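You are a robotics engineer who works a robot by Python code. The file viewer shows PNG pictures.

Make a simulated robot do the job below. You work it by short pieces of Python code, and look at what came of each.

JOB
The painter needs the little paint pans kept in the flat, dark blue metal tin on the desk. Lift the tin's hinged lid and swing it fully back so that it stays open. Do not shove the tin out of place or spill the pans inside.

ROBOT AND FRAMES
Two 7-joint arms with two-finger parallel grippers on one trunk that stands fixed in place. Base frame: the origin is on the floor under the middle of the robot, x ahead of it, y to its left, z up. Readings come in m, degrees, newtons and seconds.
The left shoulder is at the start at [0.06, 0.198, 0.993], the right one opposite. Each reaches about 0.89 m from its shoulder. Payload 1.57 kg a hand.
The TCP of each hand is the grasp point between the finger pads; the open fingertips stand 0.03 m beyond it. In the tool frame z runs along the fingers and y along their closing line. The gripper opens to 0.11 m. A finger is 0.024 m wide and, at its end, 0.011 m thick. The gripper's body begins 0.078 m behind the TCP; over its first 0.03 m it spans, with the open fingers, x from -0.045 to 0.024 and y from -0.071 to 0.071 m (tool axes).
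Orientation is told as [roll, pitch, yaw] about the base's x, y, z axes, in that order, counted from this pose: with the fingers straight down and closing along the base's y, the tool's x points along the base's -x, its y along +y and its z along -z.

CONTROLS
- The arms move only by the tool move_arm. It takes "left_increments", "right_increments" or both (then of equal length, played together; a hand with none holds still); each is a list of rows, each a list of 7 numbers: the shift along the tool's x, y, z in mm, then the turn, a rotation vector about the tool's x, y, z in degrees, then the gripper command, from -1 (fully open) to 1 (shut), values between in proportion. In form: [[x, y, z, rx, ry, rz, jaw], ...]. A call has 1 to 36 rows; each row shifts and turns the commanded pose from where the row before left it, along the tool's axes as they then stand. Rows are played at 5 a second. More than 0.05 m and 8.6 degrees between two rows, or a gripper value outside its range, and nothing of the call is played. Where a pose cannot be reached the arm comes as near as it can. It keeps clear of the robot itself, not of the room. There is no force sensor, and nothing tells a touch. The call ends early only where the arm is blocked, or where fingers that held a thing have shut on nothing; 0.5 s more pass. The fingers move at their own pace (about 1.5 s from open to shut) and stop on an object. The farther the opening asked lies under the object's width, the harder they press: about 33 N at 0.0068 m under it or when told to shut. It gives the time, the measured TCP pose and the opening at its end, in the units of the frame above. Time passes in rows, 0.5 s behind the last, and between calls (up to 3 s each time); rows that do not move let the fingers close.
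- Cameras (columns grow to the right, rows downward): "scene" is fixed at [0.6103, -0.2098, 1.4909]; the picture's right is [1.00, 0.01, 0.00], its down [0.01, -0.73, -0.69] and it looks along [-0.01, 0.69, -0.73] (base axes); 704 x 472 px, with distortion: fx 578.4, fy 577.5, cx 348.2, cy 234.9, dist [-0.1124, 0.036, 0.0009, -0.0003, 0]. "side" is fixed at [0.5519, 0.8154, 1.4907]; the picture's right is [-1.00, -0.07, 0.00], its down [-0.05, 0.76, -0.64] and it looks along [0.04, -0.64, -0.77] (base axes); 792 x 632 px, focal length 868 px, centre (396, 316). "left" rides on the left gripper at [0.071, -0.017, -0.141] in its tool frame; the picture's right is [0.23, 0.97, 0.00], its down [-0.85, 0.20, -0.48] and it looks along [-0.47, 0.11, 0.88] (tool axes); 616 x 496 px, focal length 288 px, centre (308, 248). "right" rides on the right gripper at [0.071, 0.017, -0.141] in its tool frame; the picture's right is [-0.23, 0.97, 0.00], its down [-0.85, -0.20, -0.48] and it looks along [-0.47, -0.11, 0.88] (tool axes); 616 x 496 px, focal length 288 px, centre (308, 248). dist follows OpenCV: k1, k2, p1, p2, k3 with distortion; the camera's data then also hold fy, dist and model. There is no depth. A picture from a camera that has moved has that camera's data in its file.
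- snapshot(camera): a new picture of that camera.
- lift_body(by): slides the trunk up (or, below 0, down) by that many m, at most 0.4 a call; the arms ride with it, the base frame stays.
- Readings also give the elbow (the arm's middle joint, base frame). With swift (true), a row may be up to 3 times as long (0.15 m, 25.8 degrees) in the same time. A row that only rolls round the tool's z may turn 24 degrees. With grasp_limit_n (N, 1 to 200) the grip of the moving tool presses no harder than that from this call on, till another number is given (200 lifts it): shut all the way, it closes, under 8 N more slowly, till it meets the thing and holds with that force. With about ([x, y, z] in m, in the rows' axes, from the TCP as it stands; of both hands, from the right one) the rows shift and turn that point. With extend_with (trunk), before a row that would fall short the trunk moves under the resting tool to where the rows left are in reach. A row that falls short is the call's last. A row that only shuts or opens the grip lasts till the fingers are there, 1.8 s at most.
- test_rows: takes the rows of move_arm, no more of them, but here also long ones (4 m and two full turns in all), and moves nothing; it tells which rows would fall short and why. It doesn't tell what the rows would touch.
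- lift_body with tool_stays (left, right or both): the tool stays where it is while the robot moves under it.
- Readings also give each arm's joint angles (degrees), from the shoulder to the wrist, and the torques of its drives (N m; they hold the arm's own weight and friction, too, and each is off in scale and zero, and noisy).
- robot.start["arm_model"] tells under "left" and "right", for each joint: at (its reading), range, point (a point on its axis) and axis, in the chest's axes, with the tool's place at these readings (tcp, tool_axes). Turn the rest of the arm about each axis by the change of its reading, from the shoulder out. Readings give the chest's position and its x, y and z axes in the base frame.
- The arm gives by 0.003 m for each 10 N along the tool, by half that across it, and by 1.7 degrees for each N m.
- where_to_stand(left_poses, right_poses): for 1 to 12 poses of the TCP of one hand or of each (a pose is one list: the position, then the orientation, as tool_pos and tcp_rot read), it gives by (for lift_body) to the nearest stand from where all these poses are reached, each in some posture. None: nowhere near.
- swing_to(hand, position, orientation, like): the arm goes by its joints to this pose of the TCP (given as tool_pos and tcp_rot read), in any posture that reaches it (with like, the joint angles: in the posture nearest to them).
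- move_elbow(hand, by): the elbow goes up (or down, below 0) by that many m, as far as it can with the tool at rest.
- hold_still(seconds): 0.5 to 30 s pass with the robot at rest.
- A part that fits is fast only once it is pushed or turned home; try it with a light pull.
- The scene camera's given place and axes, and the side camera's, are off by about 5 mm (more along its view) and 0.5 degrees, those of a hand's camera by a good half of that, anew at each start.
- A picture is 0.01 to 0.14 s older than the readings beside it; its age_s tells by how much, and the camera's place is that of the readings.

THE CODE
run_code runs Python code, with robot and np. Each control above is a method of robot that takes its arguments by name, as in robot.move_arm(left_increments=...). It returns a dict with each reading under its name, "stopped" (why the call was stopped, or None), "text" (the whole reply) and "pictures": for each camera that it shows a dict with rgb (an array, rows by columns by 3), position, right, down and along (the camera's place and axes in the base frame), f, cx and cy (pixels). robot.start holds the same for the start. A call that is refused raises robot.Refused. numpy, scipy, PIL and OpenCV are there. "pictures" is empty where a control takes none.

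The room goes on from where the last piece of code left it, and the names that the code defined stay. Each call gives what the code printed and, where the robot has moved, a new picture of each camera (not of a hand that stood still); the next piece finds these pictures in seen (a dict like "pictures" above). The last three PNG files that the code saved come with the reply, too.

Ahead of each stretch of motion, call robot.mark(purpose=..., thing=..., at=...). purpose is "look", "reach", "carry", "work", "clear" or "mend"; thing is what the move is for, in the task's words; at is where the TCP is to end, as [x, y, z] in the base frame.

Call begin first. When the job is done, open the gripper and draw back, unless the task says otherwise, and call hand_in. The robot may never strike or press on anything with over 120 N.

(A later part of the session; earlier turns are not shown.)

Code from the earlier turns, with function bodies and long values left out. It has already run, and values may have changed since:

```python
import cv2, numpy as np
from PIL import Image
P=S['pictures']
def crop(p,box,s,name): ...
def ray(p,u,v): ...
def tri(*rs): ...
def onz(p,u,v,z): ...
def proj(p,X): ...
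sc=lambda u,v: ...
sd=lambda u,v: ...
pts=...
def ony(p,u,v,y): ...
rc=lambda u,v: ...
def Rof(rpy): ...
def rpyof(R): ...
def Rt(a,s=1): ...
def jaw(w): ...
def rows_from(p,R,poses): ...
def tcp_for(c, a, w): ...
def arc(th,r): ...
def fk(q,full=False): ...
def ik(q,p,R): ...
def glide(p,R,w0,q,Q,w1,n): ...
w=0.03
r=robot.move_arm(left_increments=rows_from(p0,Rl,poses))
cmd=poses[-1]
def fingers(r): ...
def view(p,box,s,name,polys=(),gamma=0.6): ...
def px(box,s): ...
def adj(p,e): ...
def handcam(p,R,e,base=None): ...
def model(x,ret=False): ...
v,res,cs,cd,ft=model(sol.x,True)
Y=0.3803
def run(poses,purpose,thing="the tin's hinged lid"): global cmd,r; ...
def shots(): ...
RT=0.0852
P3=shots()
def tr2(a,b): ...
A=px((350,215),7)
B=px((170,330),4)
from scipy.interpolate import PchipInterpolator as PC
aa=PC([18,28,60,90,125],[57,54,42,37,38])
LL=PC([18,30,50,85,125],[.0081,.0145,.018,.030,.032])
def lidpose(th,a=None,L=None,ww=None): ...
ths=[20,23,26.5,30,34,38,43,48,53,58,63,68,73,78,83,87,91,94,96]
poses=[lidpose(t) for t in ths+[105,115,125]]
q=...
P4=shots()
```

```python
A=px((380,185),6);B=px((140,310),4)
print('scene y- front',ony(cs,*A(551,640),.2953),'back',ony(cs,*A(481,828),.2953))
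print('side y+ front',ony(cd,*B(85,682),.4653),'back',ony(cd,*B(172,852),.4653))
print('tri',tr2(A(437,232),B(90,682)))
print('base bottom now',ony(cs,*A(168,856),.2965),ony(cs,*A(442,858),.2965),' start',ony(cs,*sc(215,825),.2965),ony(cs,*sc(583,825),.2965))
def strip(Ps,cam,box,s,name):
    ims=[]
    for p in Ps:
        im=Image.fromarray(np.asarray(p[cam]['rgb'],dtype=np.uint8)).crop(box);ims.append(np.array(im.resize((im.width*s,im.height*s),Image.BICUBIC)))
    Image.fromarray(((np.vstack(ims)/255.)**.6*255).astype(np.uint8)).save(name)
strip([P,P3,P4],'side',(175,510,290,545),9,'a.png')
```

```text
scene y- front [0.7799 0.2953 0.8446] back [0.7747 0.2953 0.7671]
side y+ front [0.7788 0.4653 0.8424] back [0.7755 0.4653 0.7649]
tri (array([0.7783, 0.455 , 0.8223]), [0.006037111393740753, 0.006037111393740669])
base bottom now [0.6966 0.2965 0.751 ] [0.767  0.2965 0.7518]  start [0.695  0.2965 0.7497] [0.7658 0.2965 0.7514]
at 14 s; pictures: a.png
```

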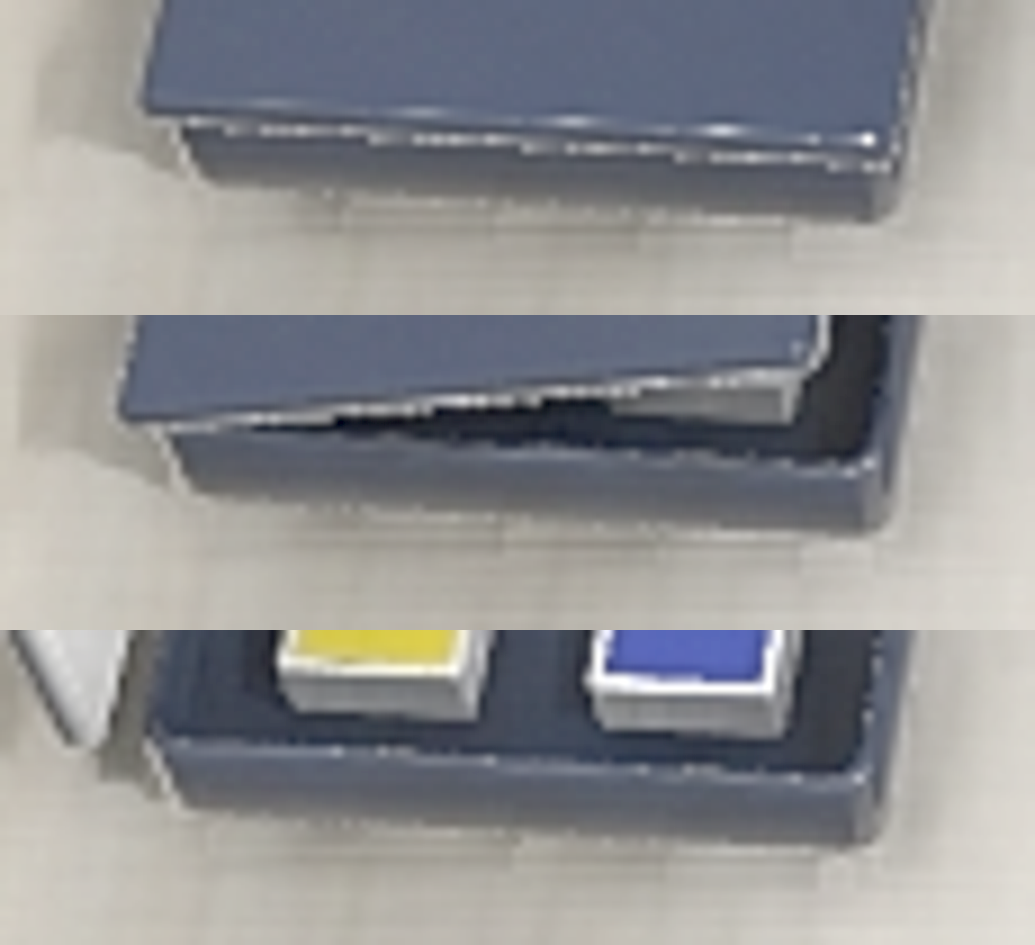

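```python
run([lidpose(t) for t in (98,101,104.5,108,110)],"work")
P5=shots()
view(P5['scene'],(380,185,530,340),6,'a.png')
view(P5['side'],(110,310,340,550),4,'b.png')
view(P5['left'],(220,20,500,300),3,'c.png',gamma=.6)
```

```text
None [0.7808, 0.38, 0.8507] [-37.3, 0.2, 89.9] 0.0309 cmd [0.7807 0.3803 0.8498] [-37.1866   0.      90.    ]
[25.9, 52.0, 22.8, 55.7, 142.1, -36.7, -91.8] [-8.21, -19.96, 3.16, -4.95, -0.14, 1.0, 0.07]
at 15 s; pictures: scene, left, side, a.png, b.png, c.png
```

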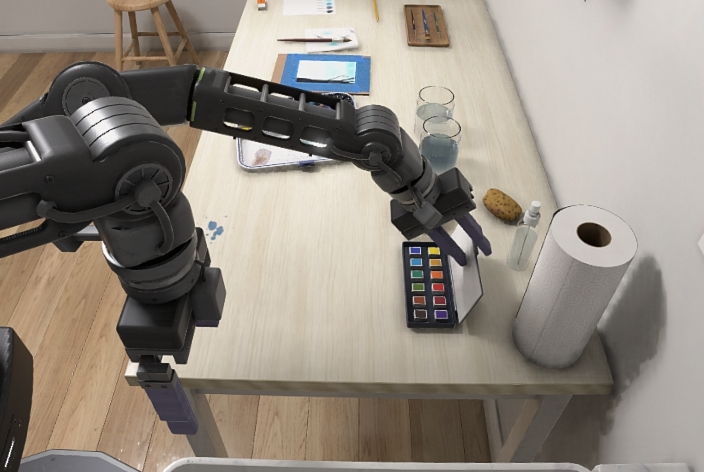

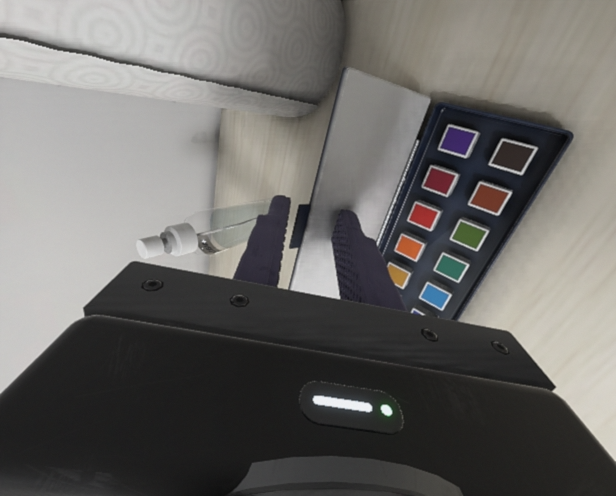

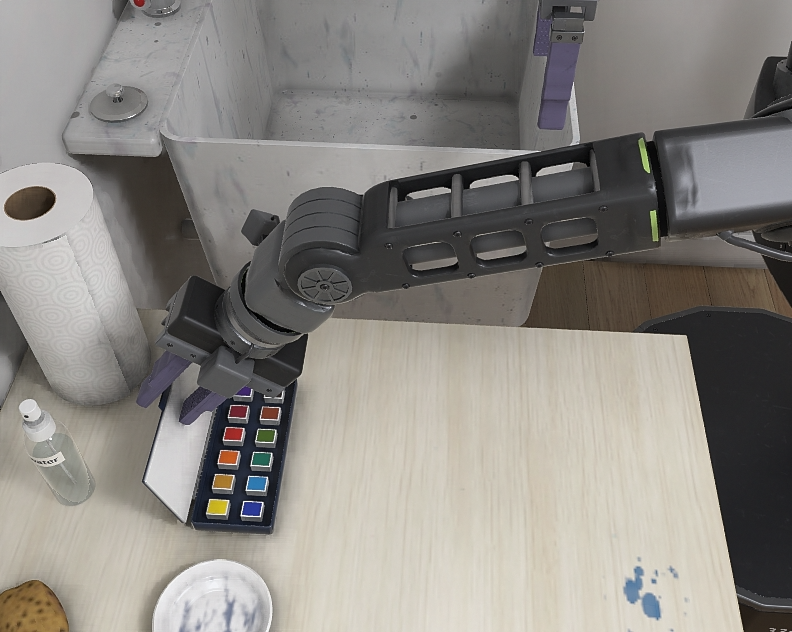

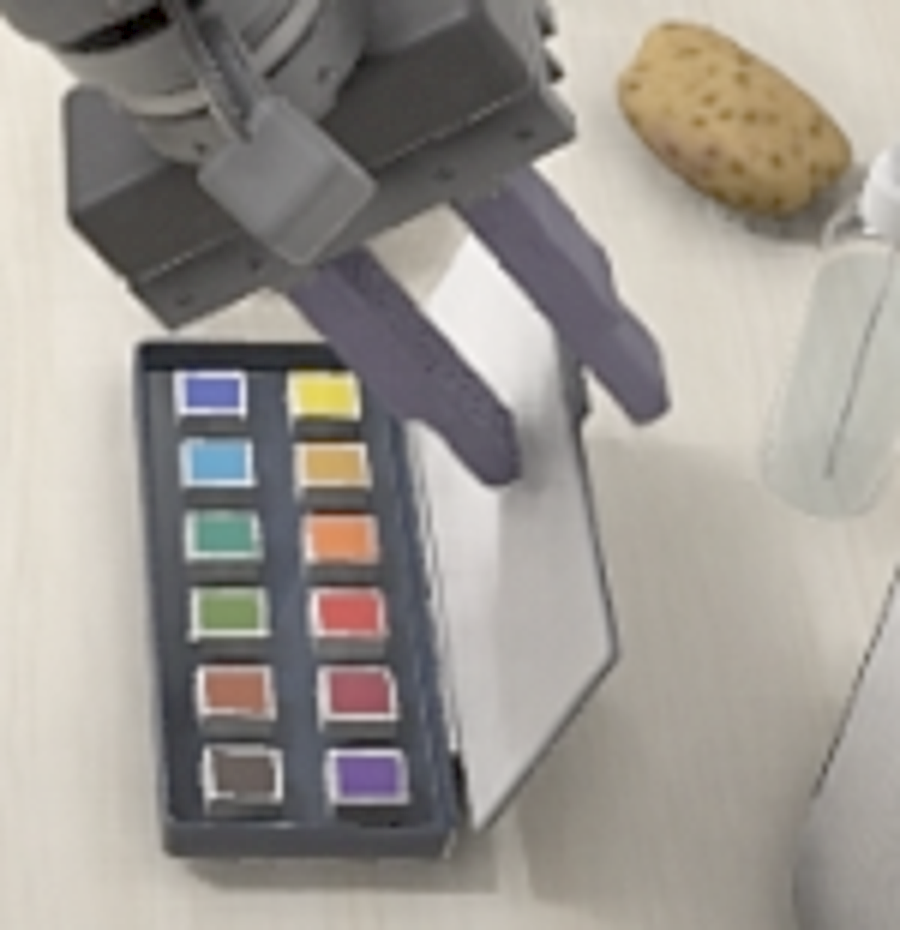

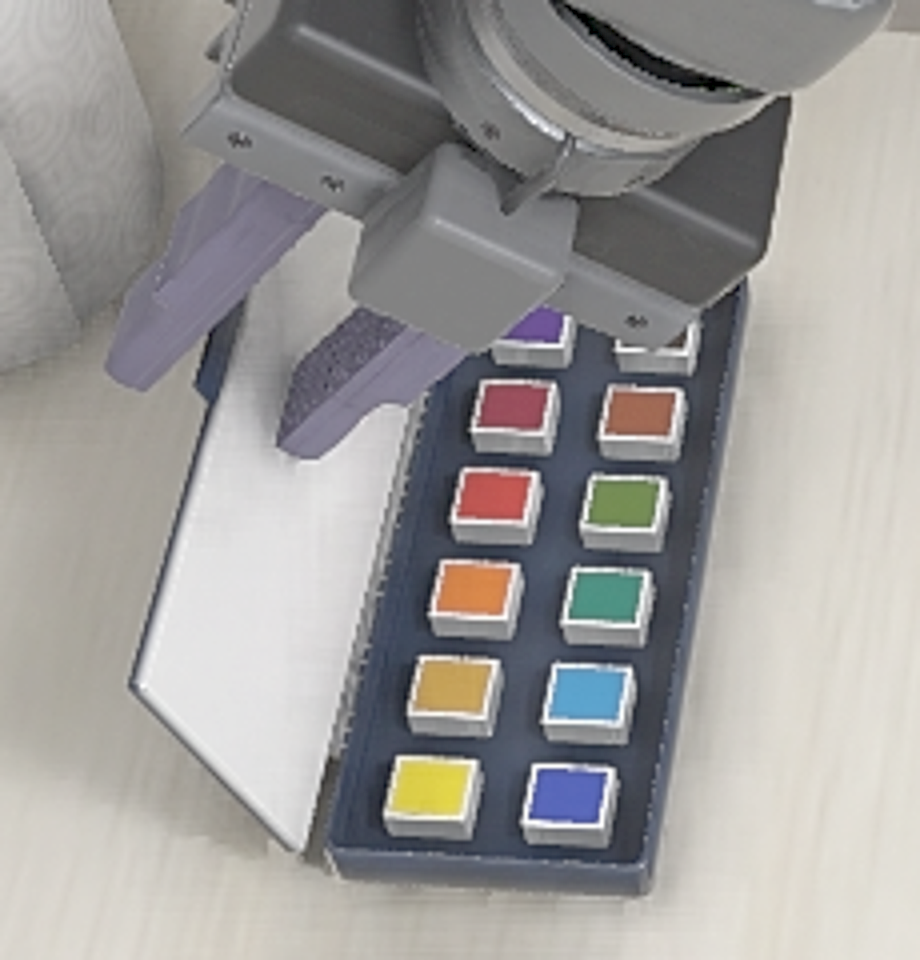

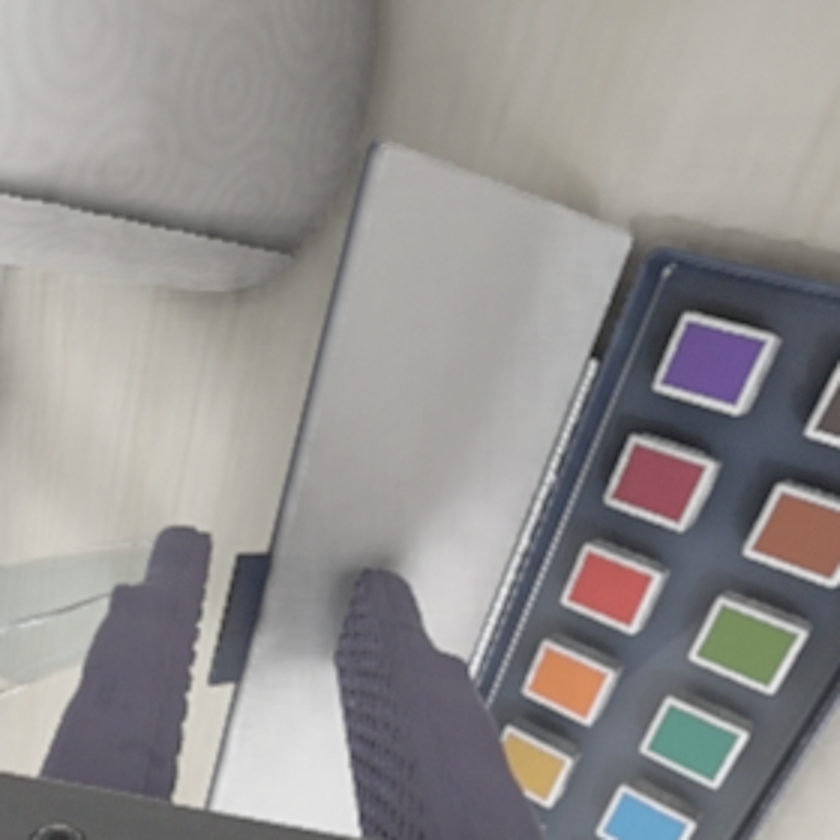

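```python
from scipy.ndimage import map_coordinates
Hn=np.array([0.7697,0,0.7643])
def gray(p): return cv2.cvtColor(np.asarray(p['rgb'],dtype=np.uint8),cv2.COLOR_RGB2GRAY).astype(np.float32)
def lidangle(PP):
    out=[]
    for cam,c,y in (('side',cd,.4653),('scene',cs,.2953)):
        g=gray(PP[cam]);T=np.arange(85,200,.5);sc_=[]
        def line(t):
            t=np.radians(t);d=np.array([-np.cos(t),0,np.sin(t)]);n=np.array([np.sin(t),0,np.cos(t)])
            uv=proj(c,np.array([Hn+[0,y,0]+.0045*n+k*d for k in np.linspace(.035,.072,30)]))
            return np.median(map_coordinates(g,[uv[:,1],uv[:,0]],order=1))
        sc_=[line(t)-min(line(t-2.5),line(t+2.5)) for t in T];out.append((float(T[np.argmin(sc_)]),round(float(min(sc_)))))
    return out
def shift(Pa,Pb):
    out=[]
    for cam,(u0,v0,u1,v1) in (('side',(238,472,280,538)),('scene',(401,283,429,331))):
        a=gray(Pa[cam])[v0:v1,u0:u1];b=gray(Pb[cam])[v0-14:v1+14,u0-14:u1+14]
        up=lambda m:cv2.resize(m,None,fx=5,fy=5,interpolation=cv2.INTER_CUBIC)
        _,mx,_,l=cv2.minMaxLoc(cv2.matchTemplate(up(b),up(a),cv2.TM_CCOEFF_NORMED));out.append([l[0]/5-14,l[1]/5-14])
    return np.array(out)
print(lidangle(P4),lidangle(P5),shift(P4,P5))
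aa=PC([110,130,160,190],[37.2,38.5,41.5,43]);LL=PC([110,125,190],[.0316,.030,.030])
print(robot.test_rows(left_increments=rows_from(cmd[0],cmd[1],[lidpose(t) for t in range(115,186,5)]))['text'])
```

```text
[(93.5, -52), (94.0, -28)] [(107.0, -45), (107.5, -26)] [[0. 0.]
 [0. 0.]]
every row is in reach
at 15 s; pictures: scene, side
```

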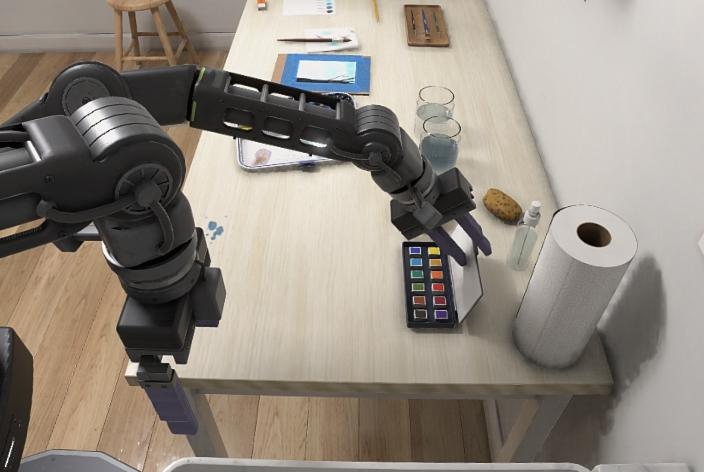

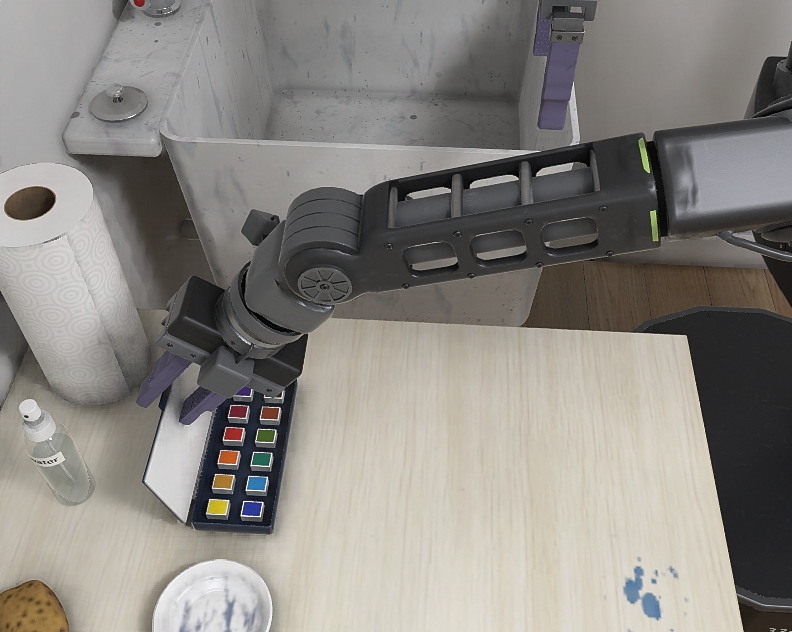

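```python
def fixed(): return {k:robot.snapshot(camera=k)['pictures'][k] for k in('scene','side')}
th=110
while th<150:
    run([lidpose(th+5),lidpose(th+10)],"work");th+=10
    PP=fixed();la=lidangle(PP);sh=shift(P5,PP);print('->',th,la,sh.ravel())
    if np.abs(sh).max()>0.5 or abs(la[0][0]-(th-3))>5: break
P6=shots()
view(P6['scene'],(380,185,550,350),5,'a.png')
view(P6['side'],(80,310,340,550),4,'b.png')
view(P6['left'],(220,20,500,300),3,'c.png',gamma=.6)
```

```text
None [0.7898, 0.3805, 0.8493] [-37.7, -0.2, 89.8] 0.0309 cmd [0.7895 0.3803 0.847 ] [-37.7833   0.      90.    ]
[25.1, 54.0, 22.9, 52.6, 141.6, -37.1, -92.3] [-8.81, -19.14, 3.13, -5.09, -0.12, 0.99, 0.06]
-> 120 [(116.5, -39), (116.5, -23)] [-0.4  0.   0.   0. ]
None [0.7982, 0.3796, 0.8444] [-38.4, -0.1, 89.9] 0.0309 cmd [0.7971 0.3803 0.8416] [-38.5   0.   90. ]
[24.9, 56.1, 23.2, 50.1, 141.4, -36.9, -92.9] [-8.71, -18.67, 3.06, -4.93, -0.08, 0.89, -0.04]
-> 130 [(126.0, -25), (126.5, -17)] [-3.8 -4.   2.  -2.4]
at 17 s; pictures: scene, left, side, a.png, b.png, c.png
```

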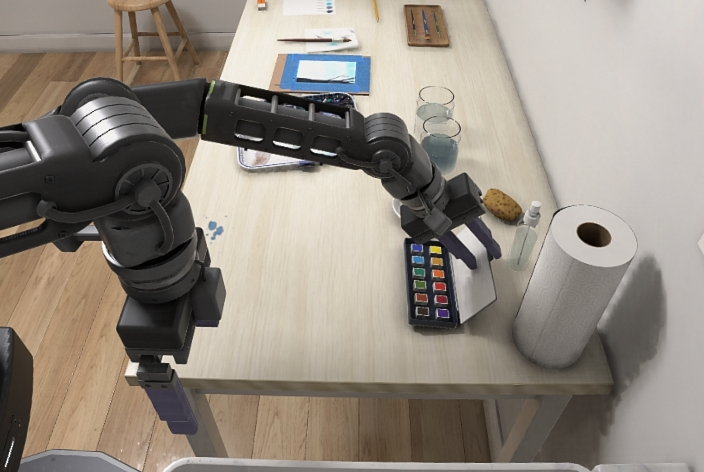

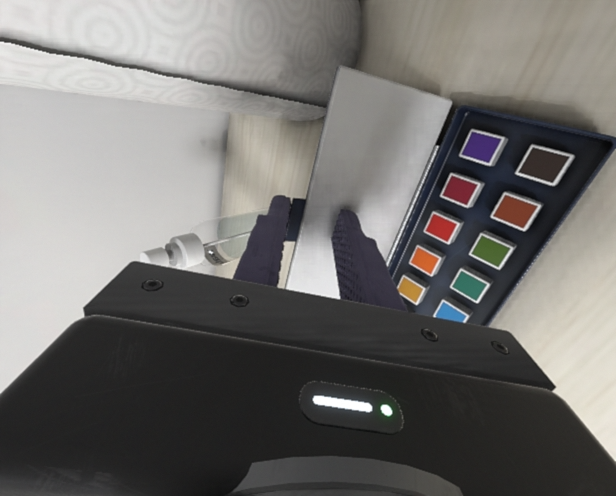

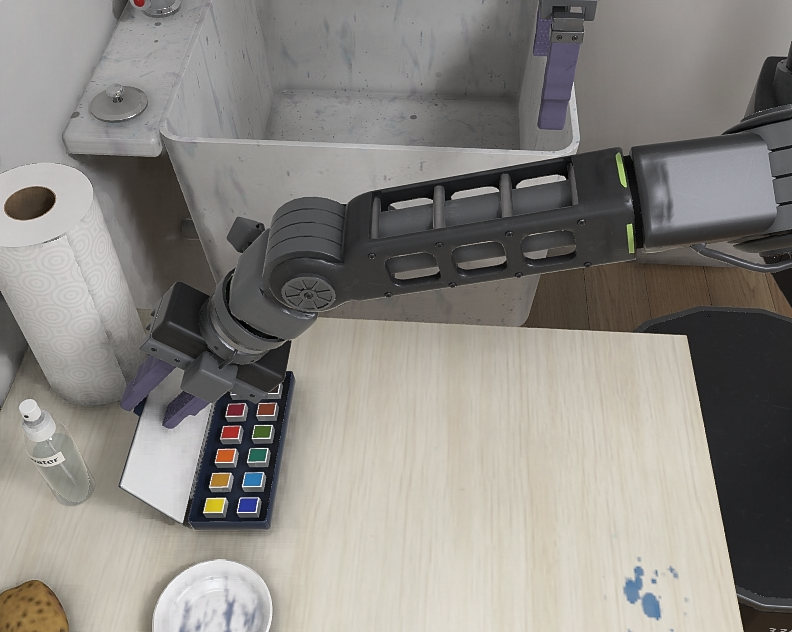

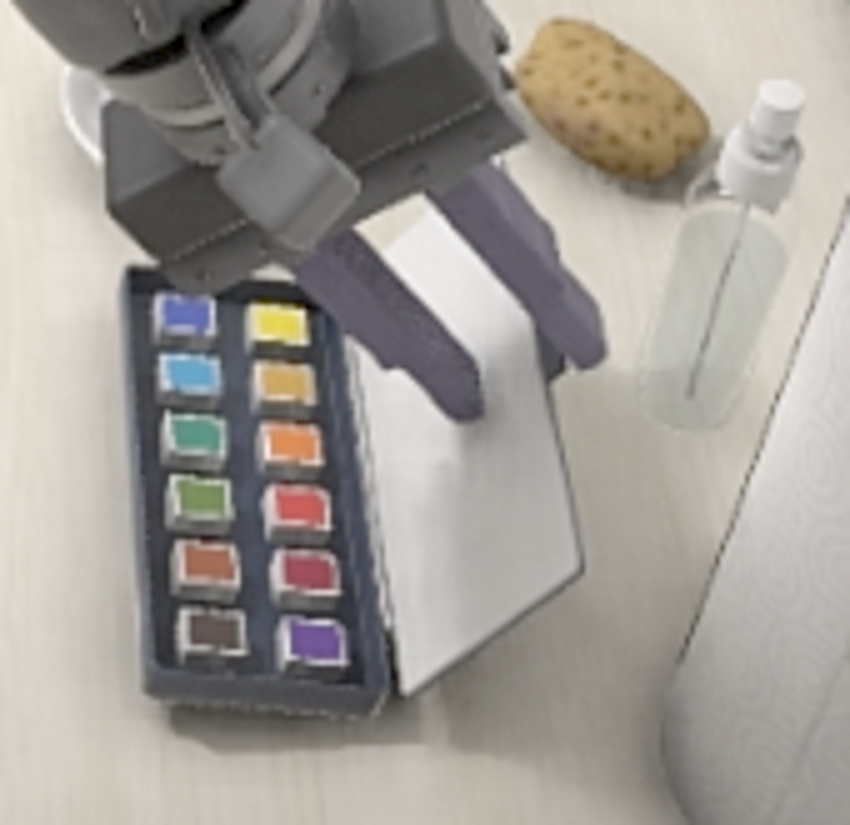

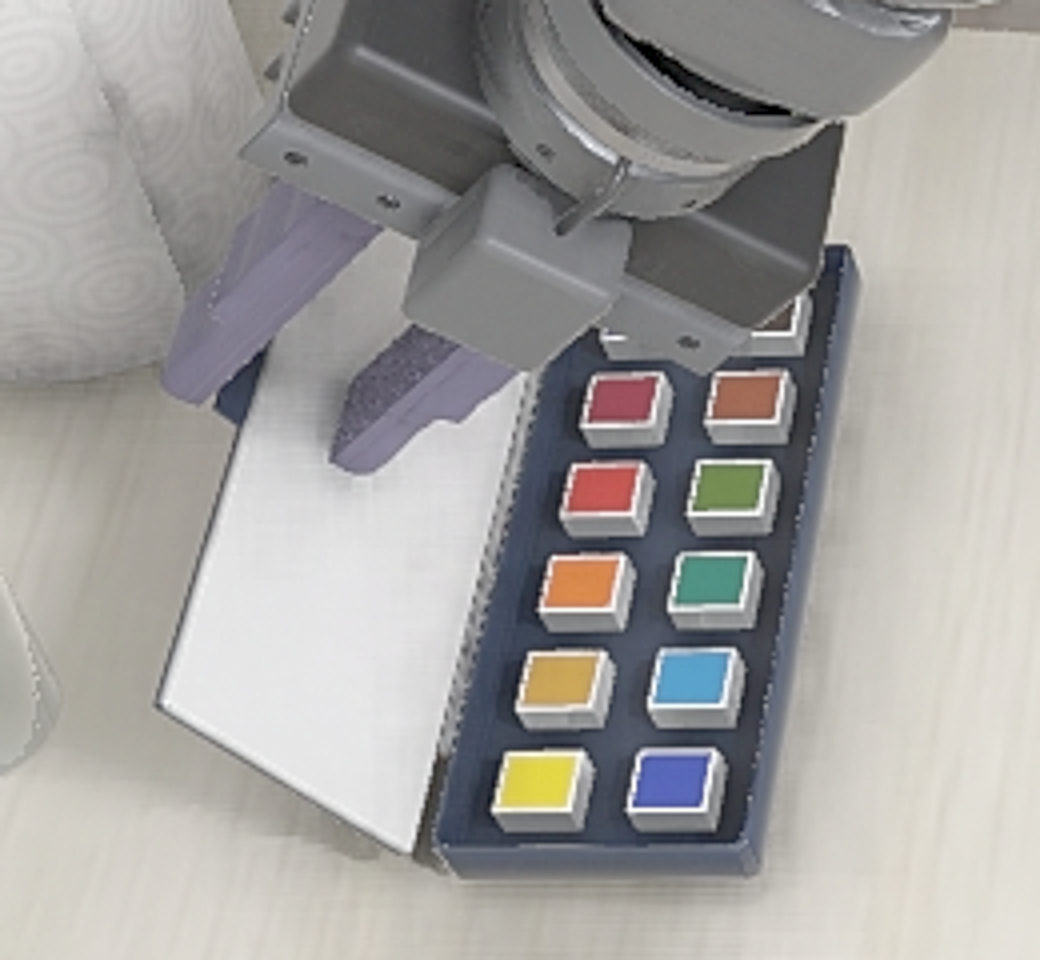

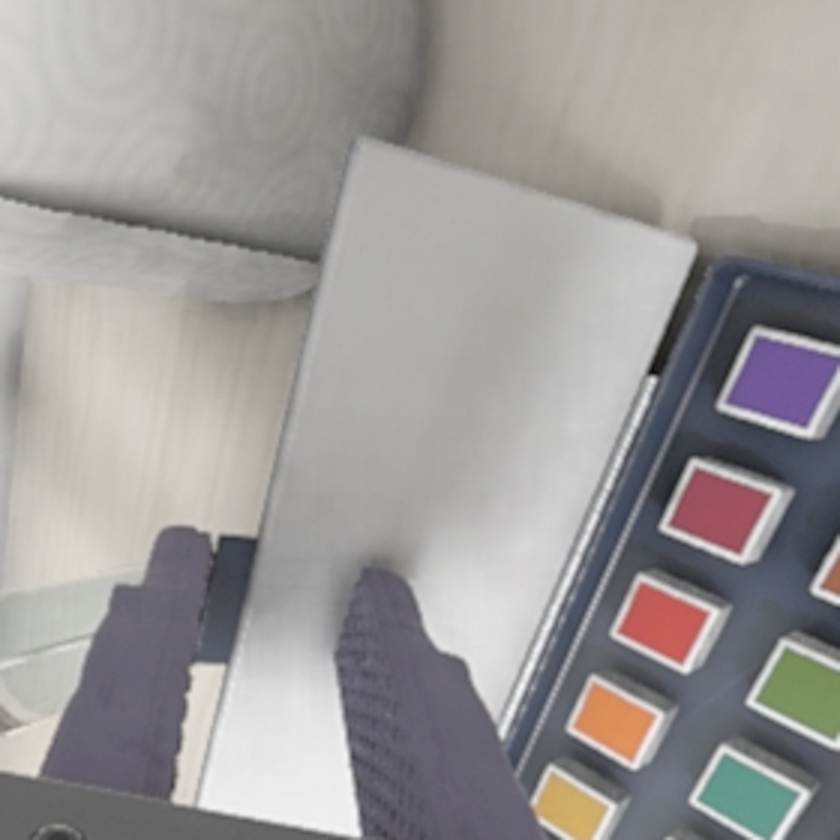

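```python
poses=[lidpose(t) for t in (128.5,126.5,124.5,122.5,120.5)]
pb,Rb,_=poses[-1];up=Rt(37.8)[:,1]
for d,ww in [(.003,w),(.008,w),(.017,w),(.030,w),(.048,.04),(.07,.055),(.093,.07),(.115,.085),(.133,.1),(.145,.11),(.15,.11)]:
    poses.append((pb-d*Rb[:,2]+0.1*d*up,Rb,ww))
t=robot.test_rows(left_increments=rows_from(cmd[0],cmd[1],poses))['text'];print(t)
if 'every row' in t:
    run(poses,"clear")
    P7=shots();print(lidangle(P7),shift(P5,P7))
    view(P7['scene'],(380,185,550,350),5,'a.png')
    view(P7['side'],(80,310,340,550),4,'b.png')
    strip([P,P7],'side',(175,510,290,545),9,'c.png')
```

```text
every row is in reach
None [0.71, 0.3782, 0.9755] [-38.1, -0.3, 90.1] 0.1095 cmd [0.7098 0.3803 0.9745] [-37.8161   0.      90.    ]
[31.6, 29.6, 28.9, 74.3, 144.4, -40.8, -88.8] [-6.67, -15.84, 3.4, -5.71, -0.04, 0.77, -0.11]
[(118.0, -35), (118.0, -22)] [[-1.8 -0.2]
 [ 1.   0. ]]
at 21 s; pictures: scene, left, side, a.png, b.png, c.png
```

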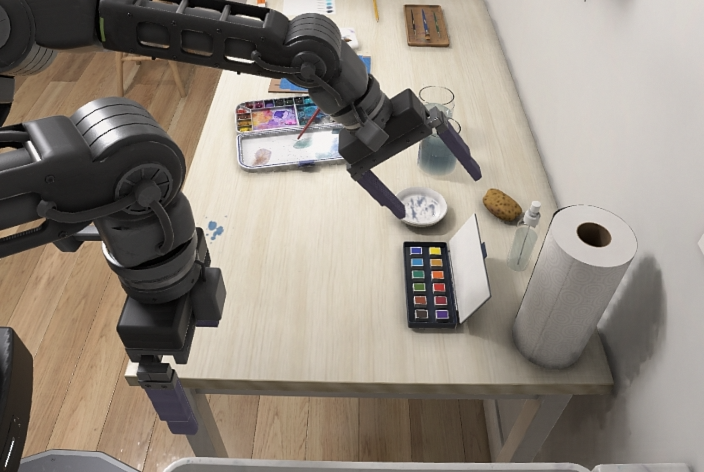

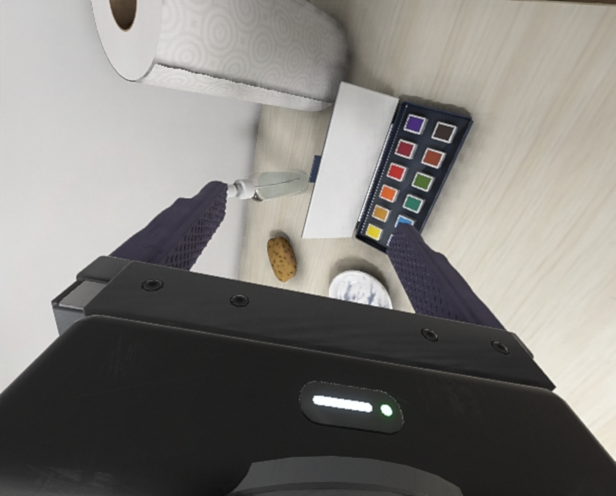

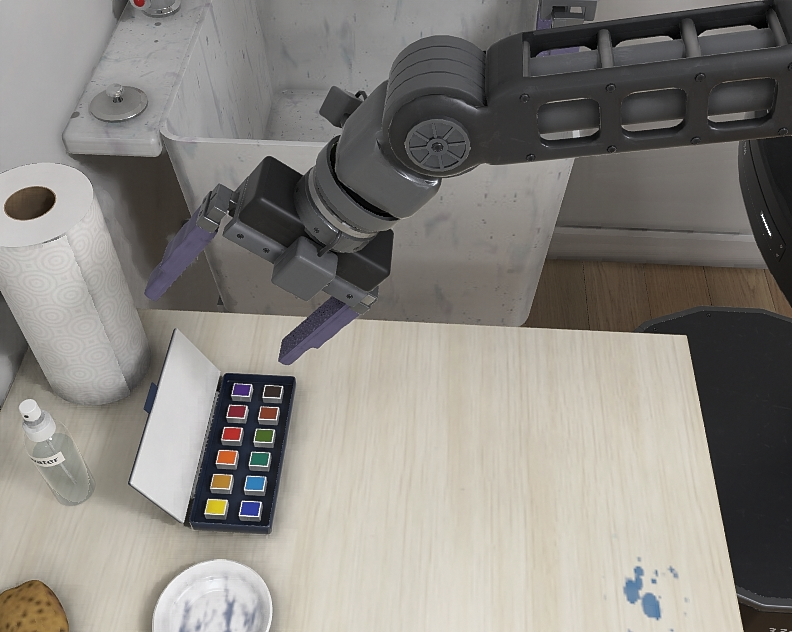

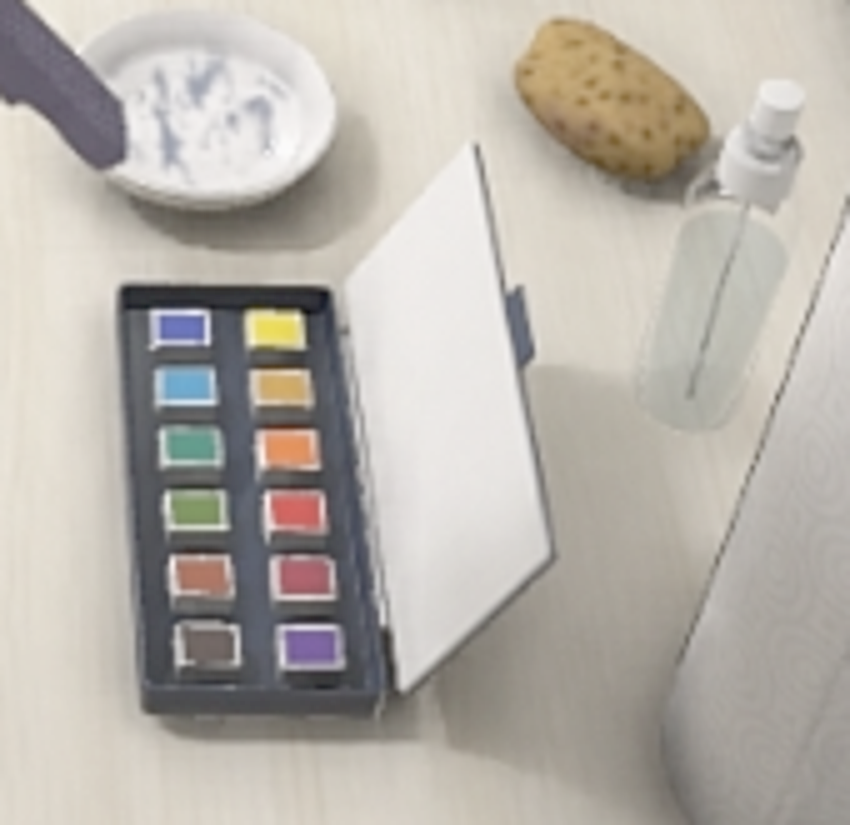

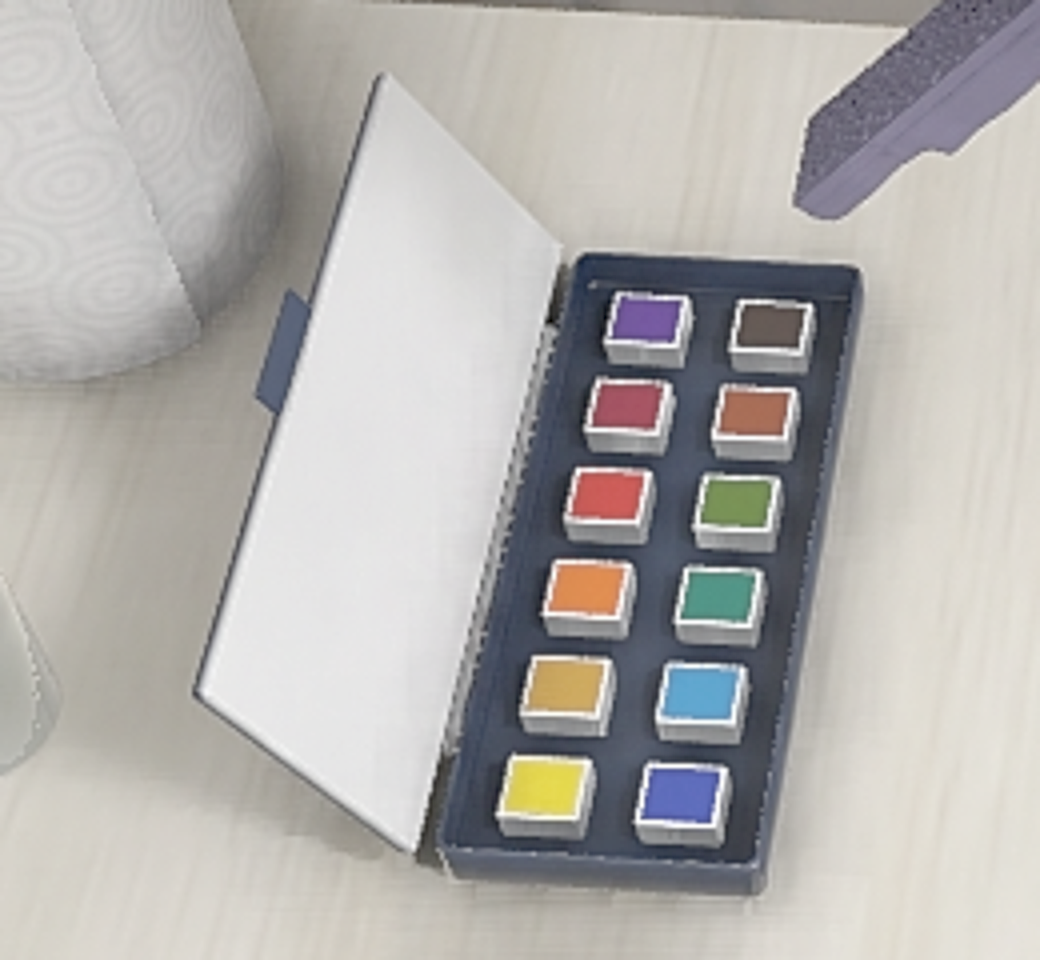

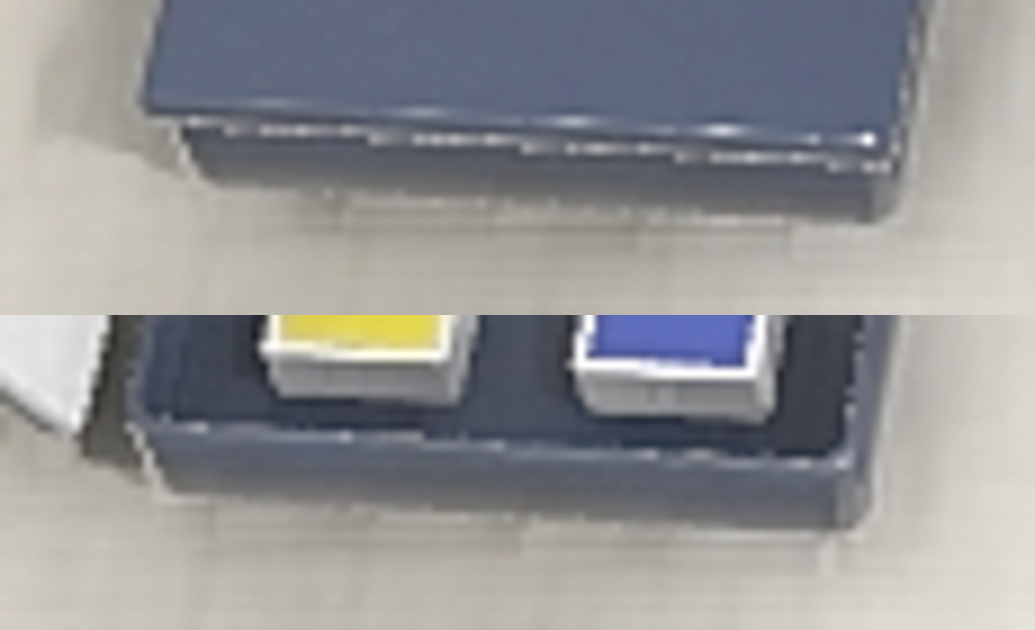

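Request:
hand_in()

```text
Handed in.
```

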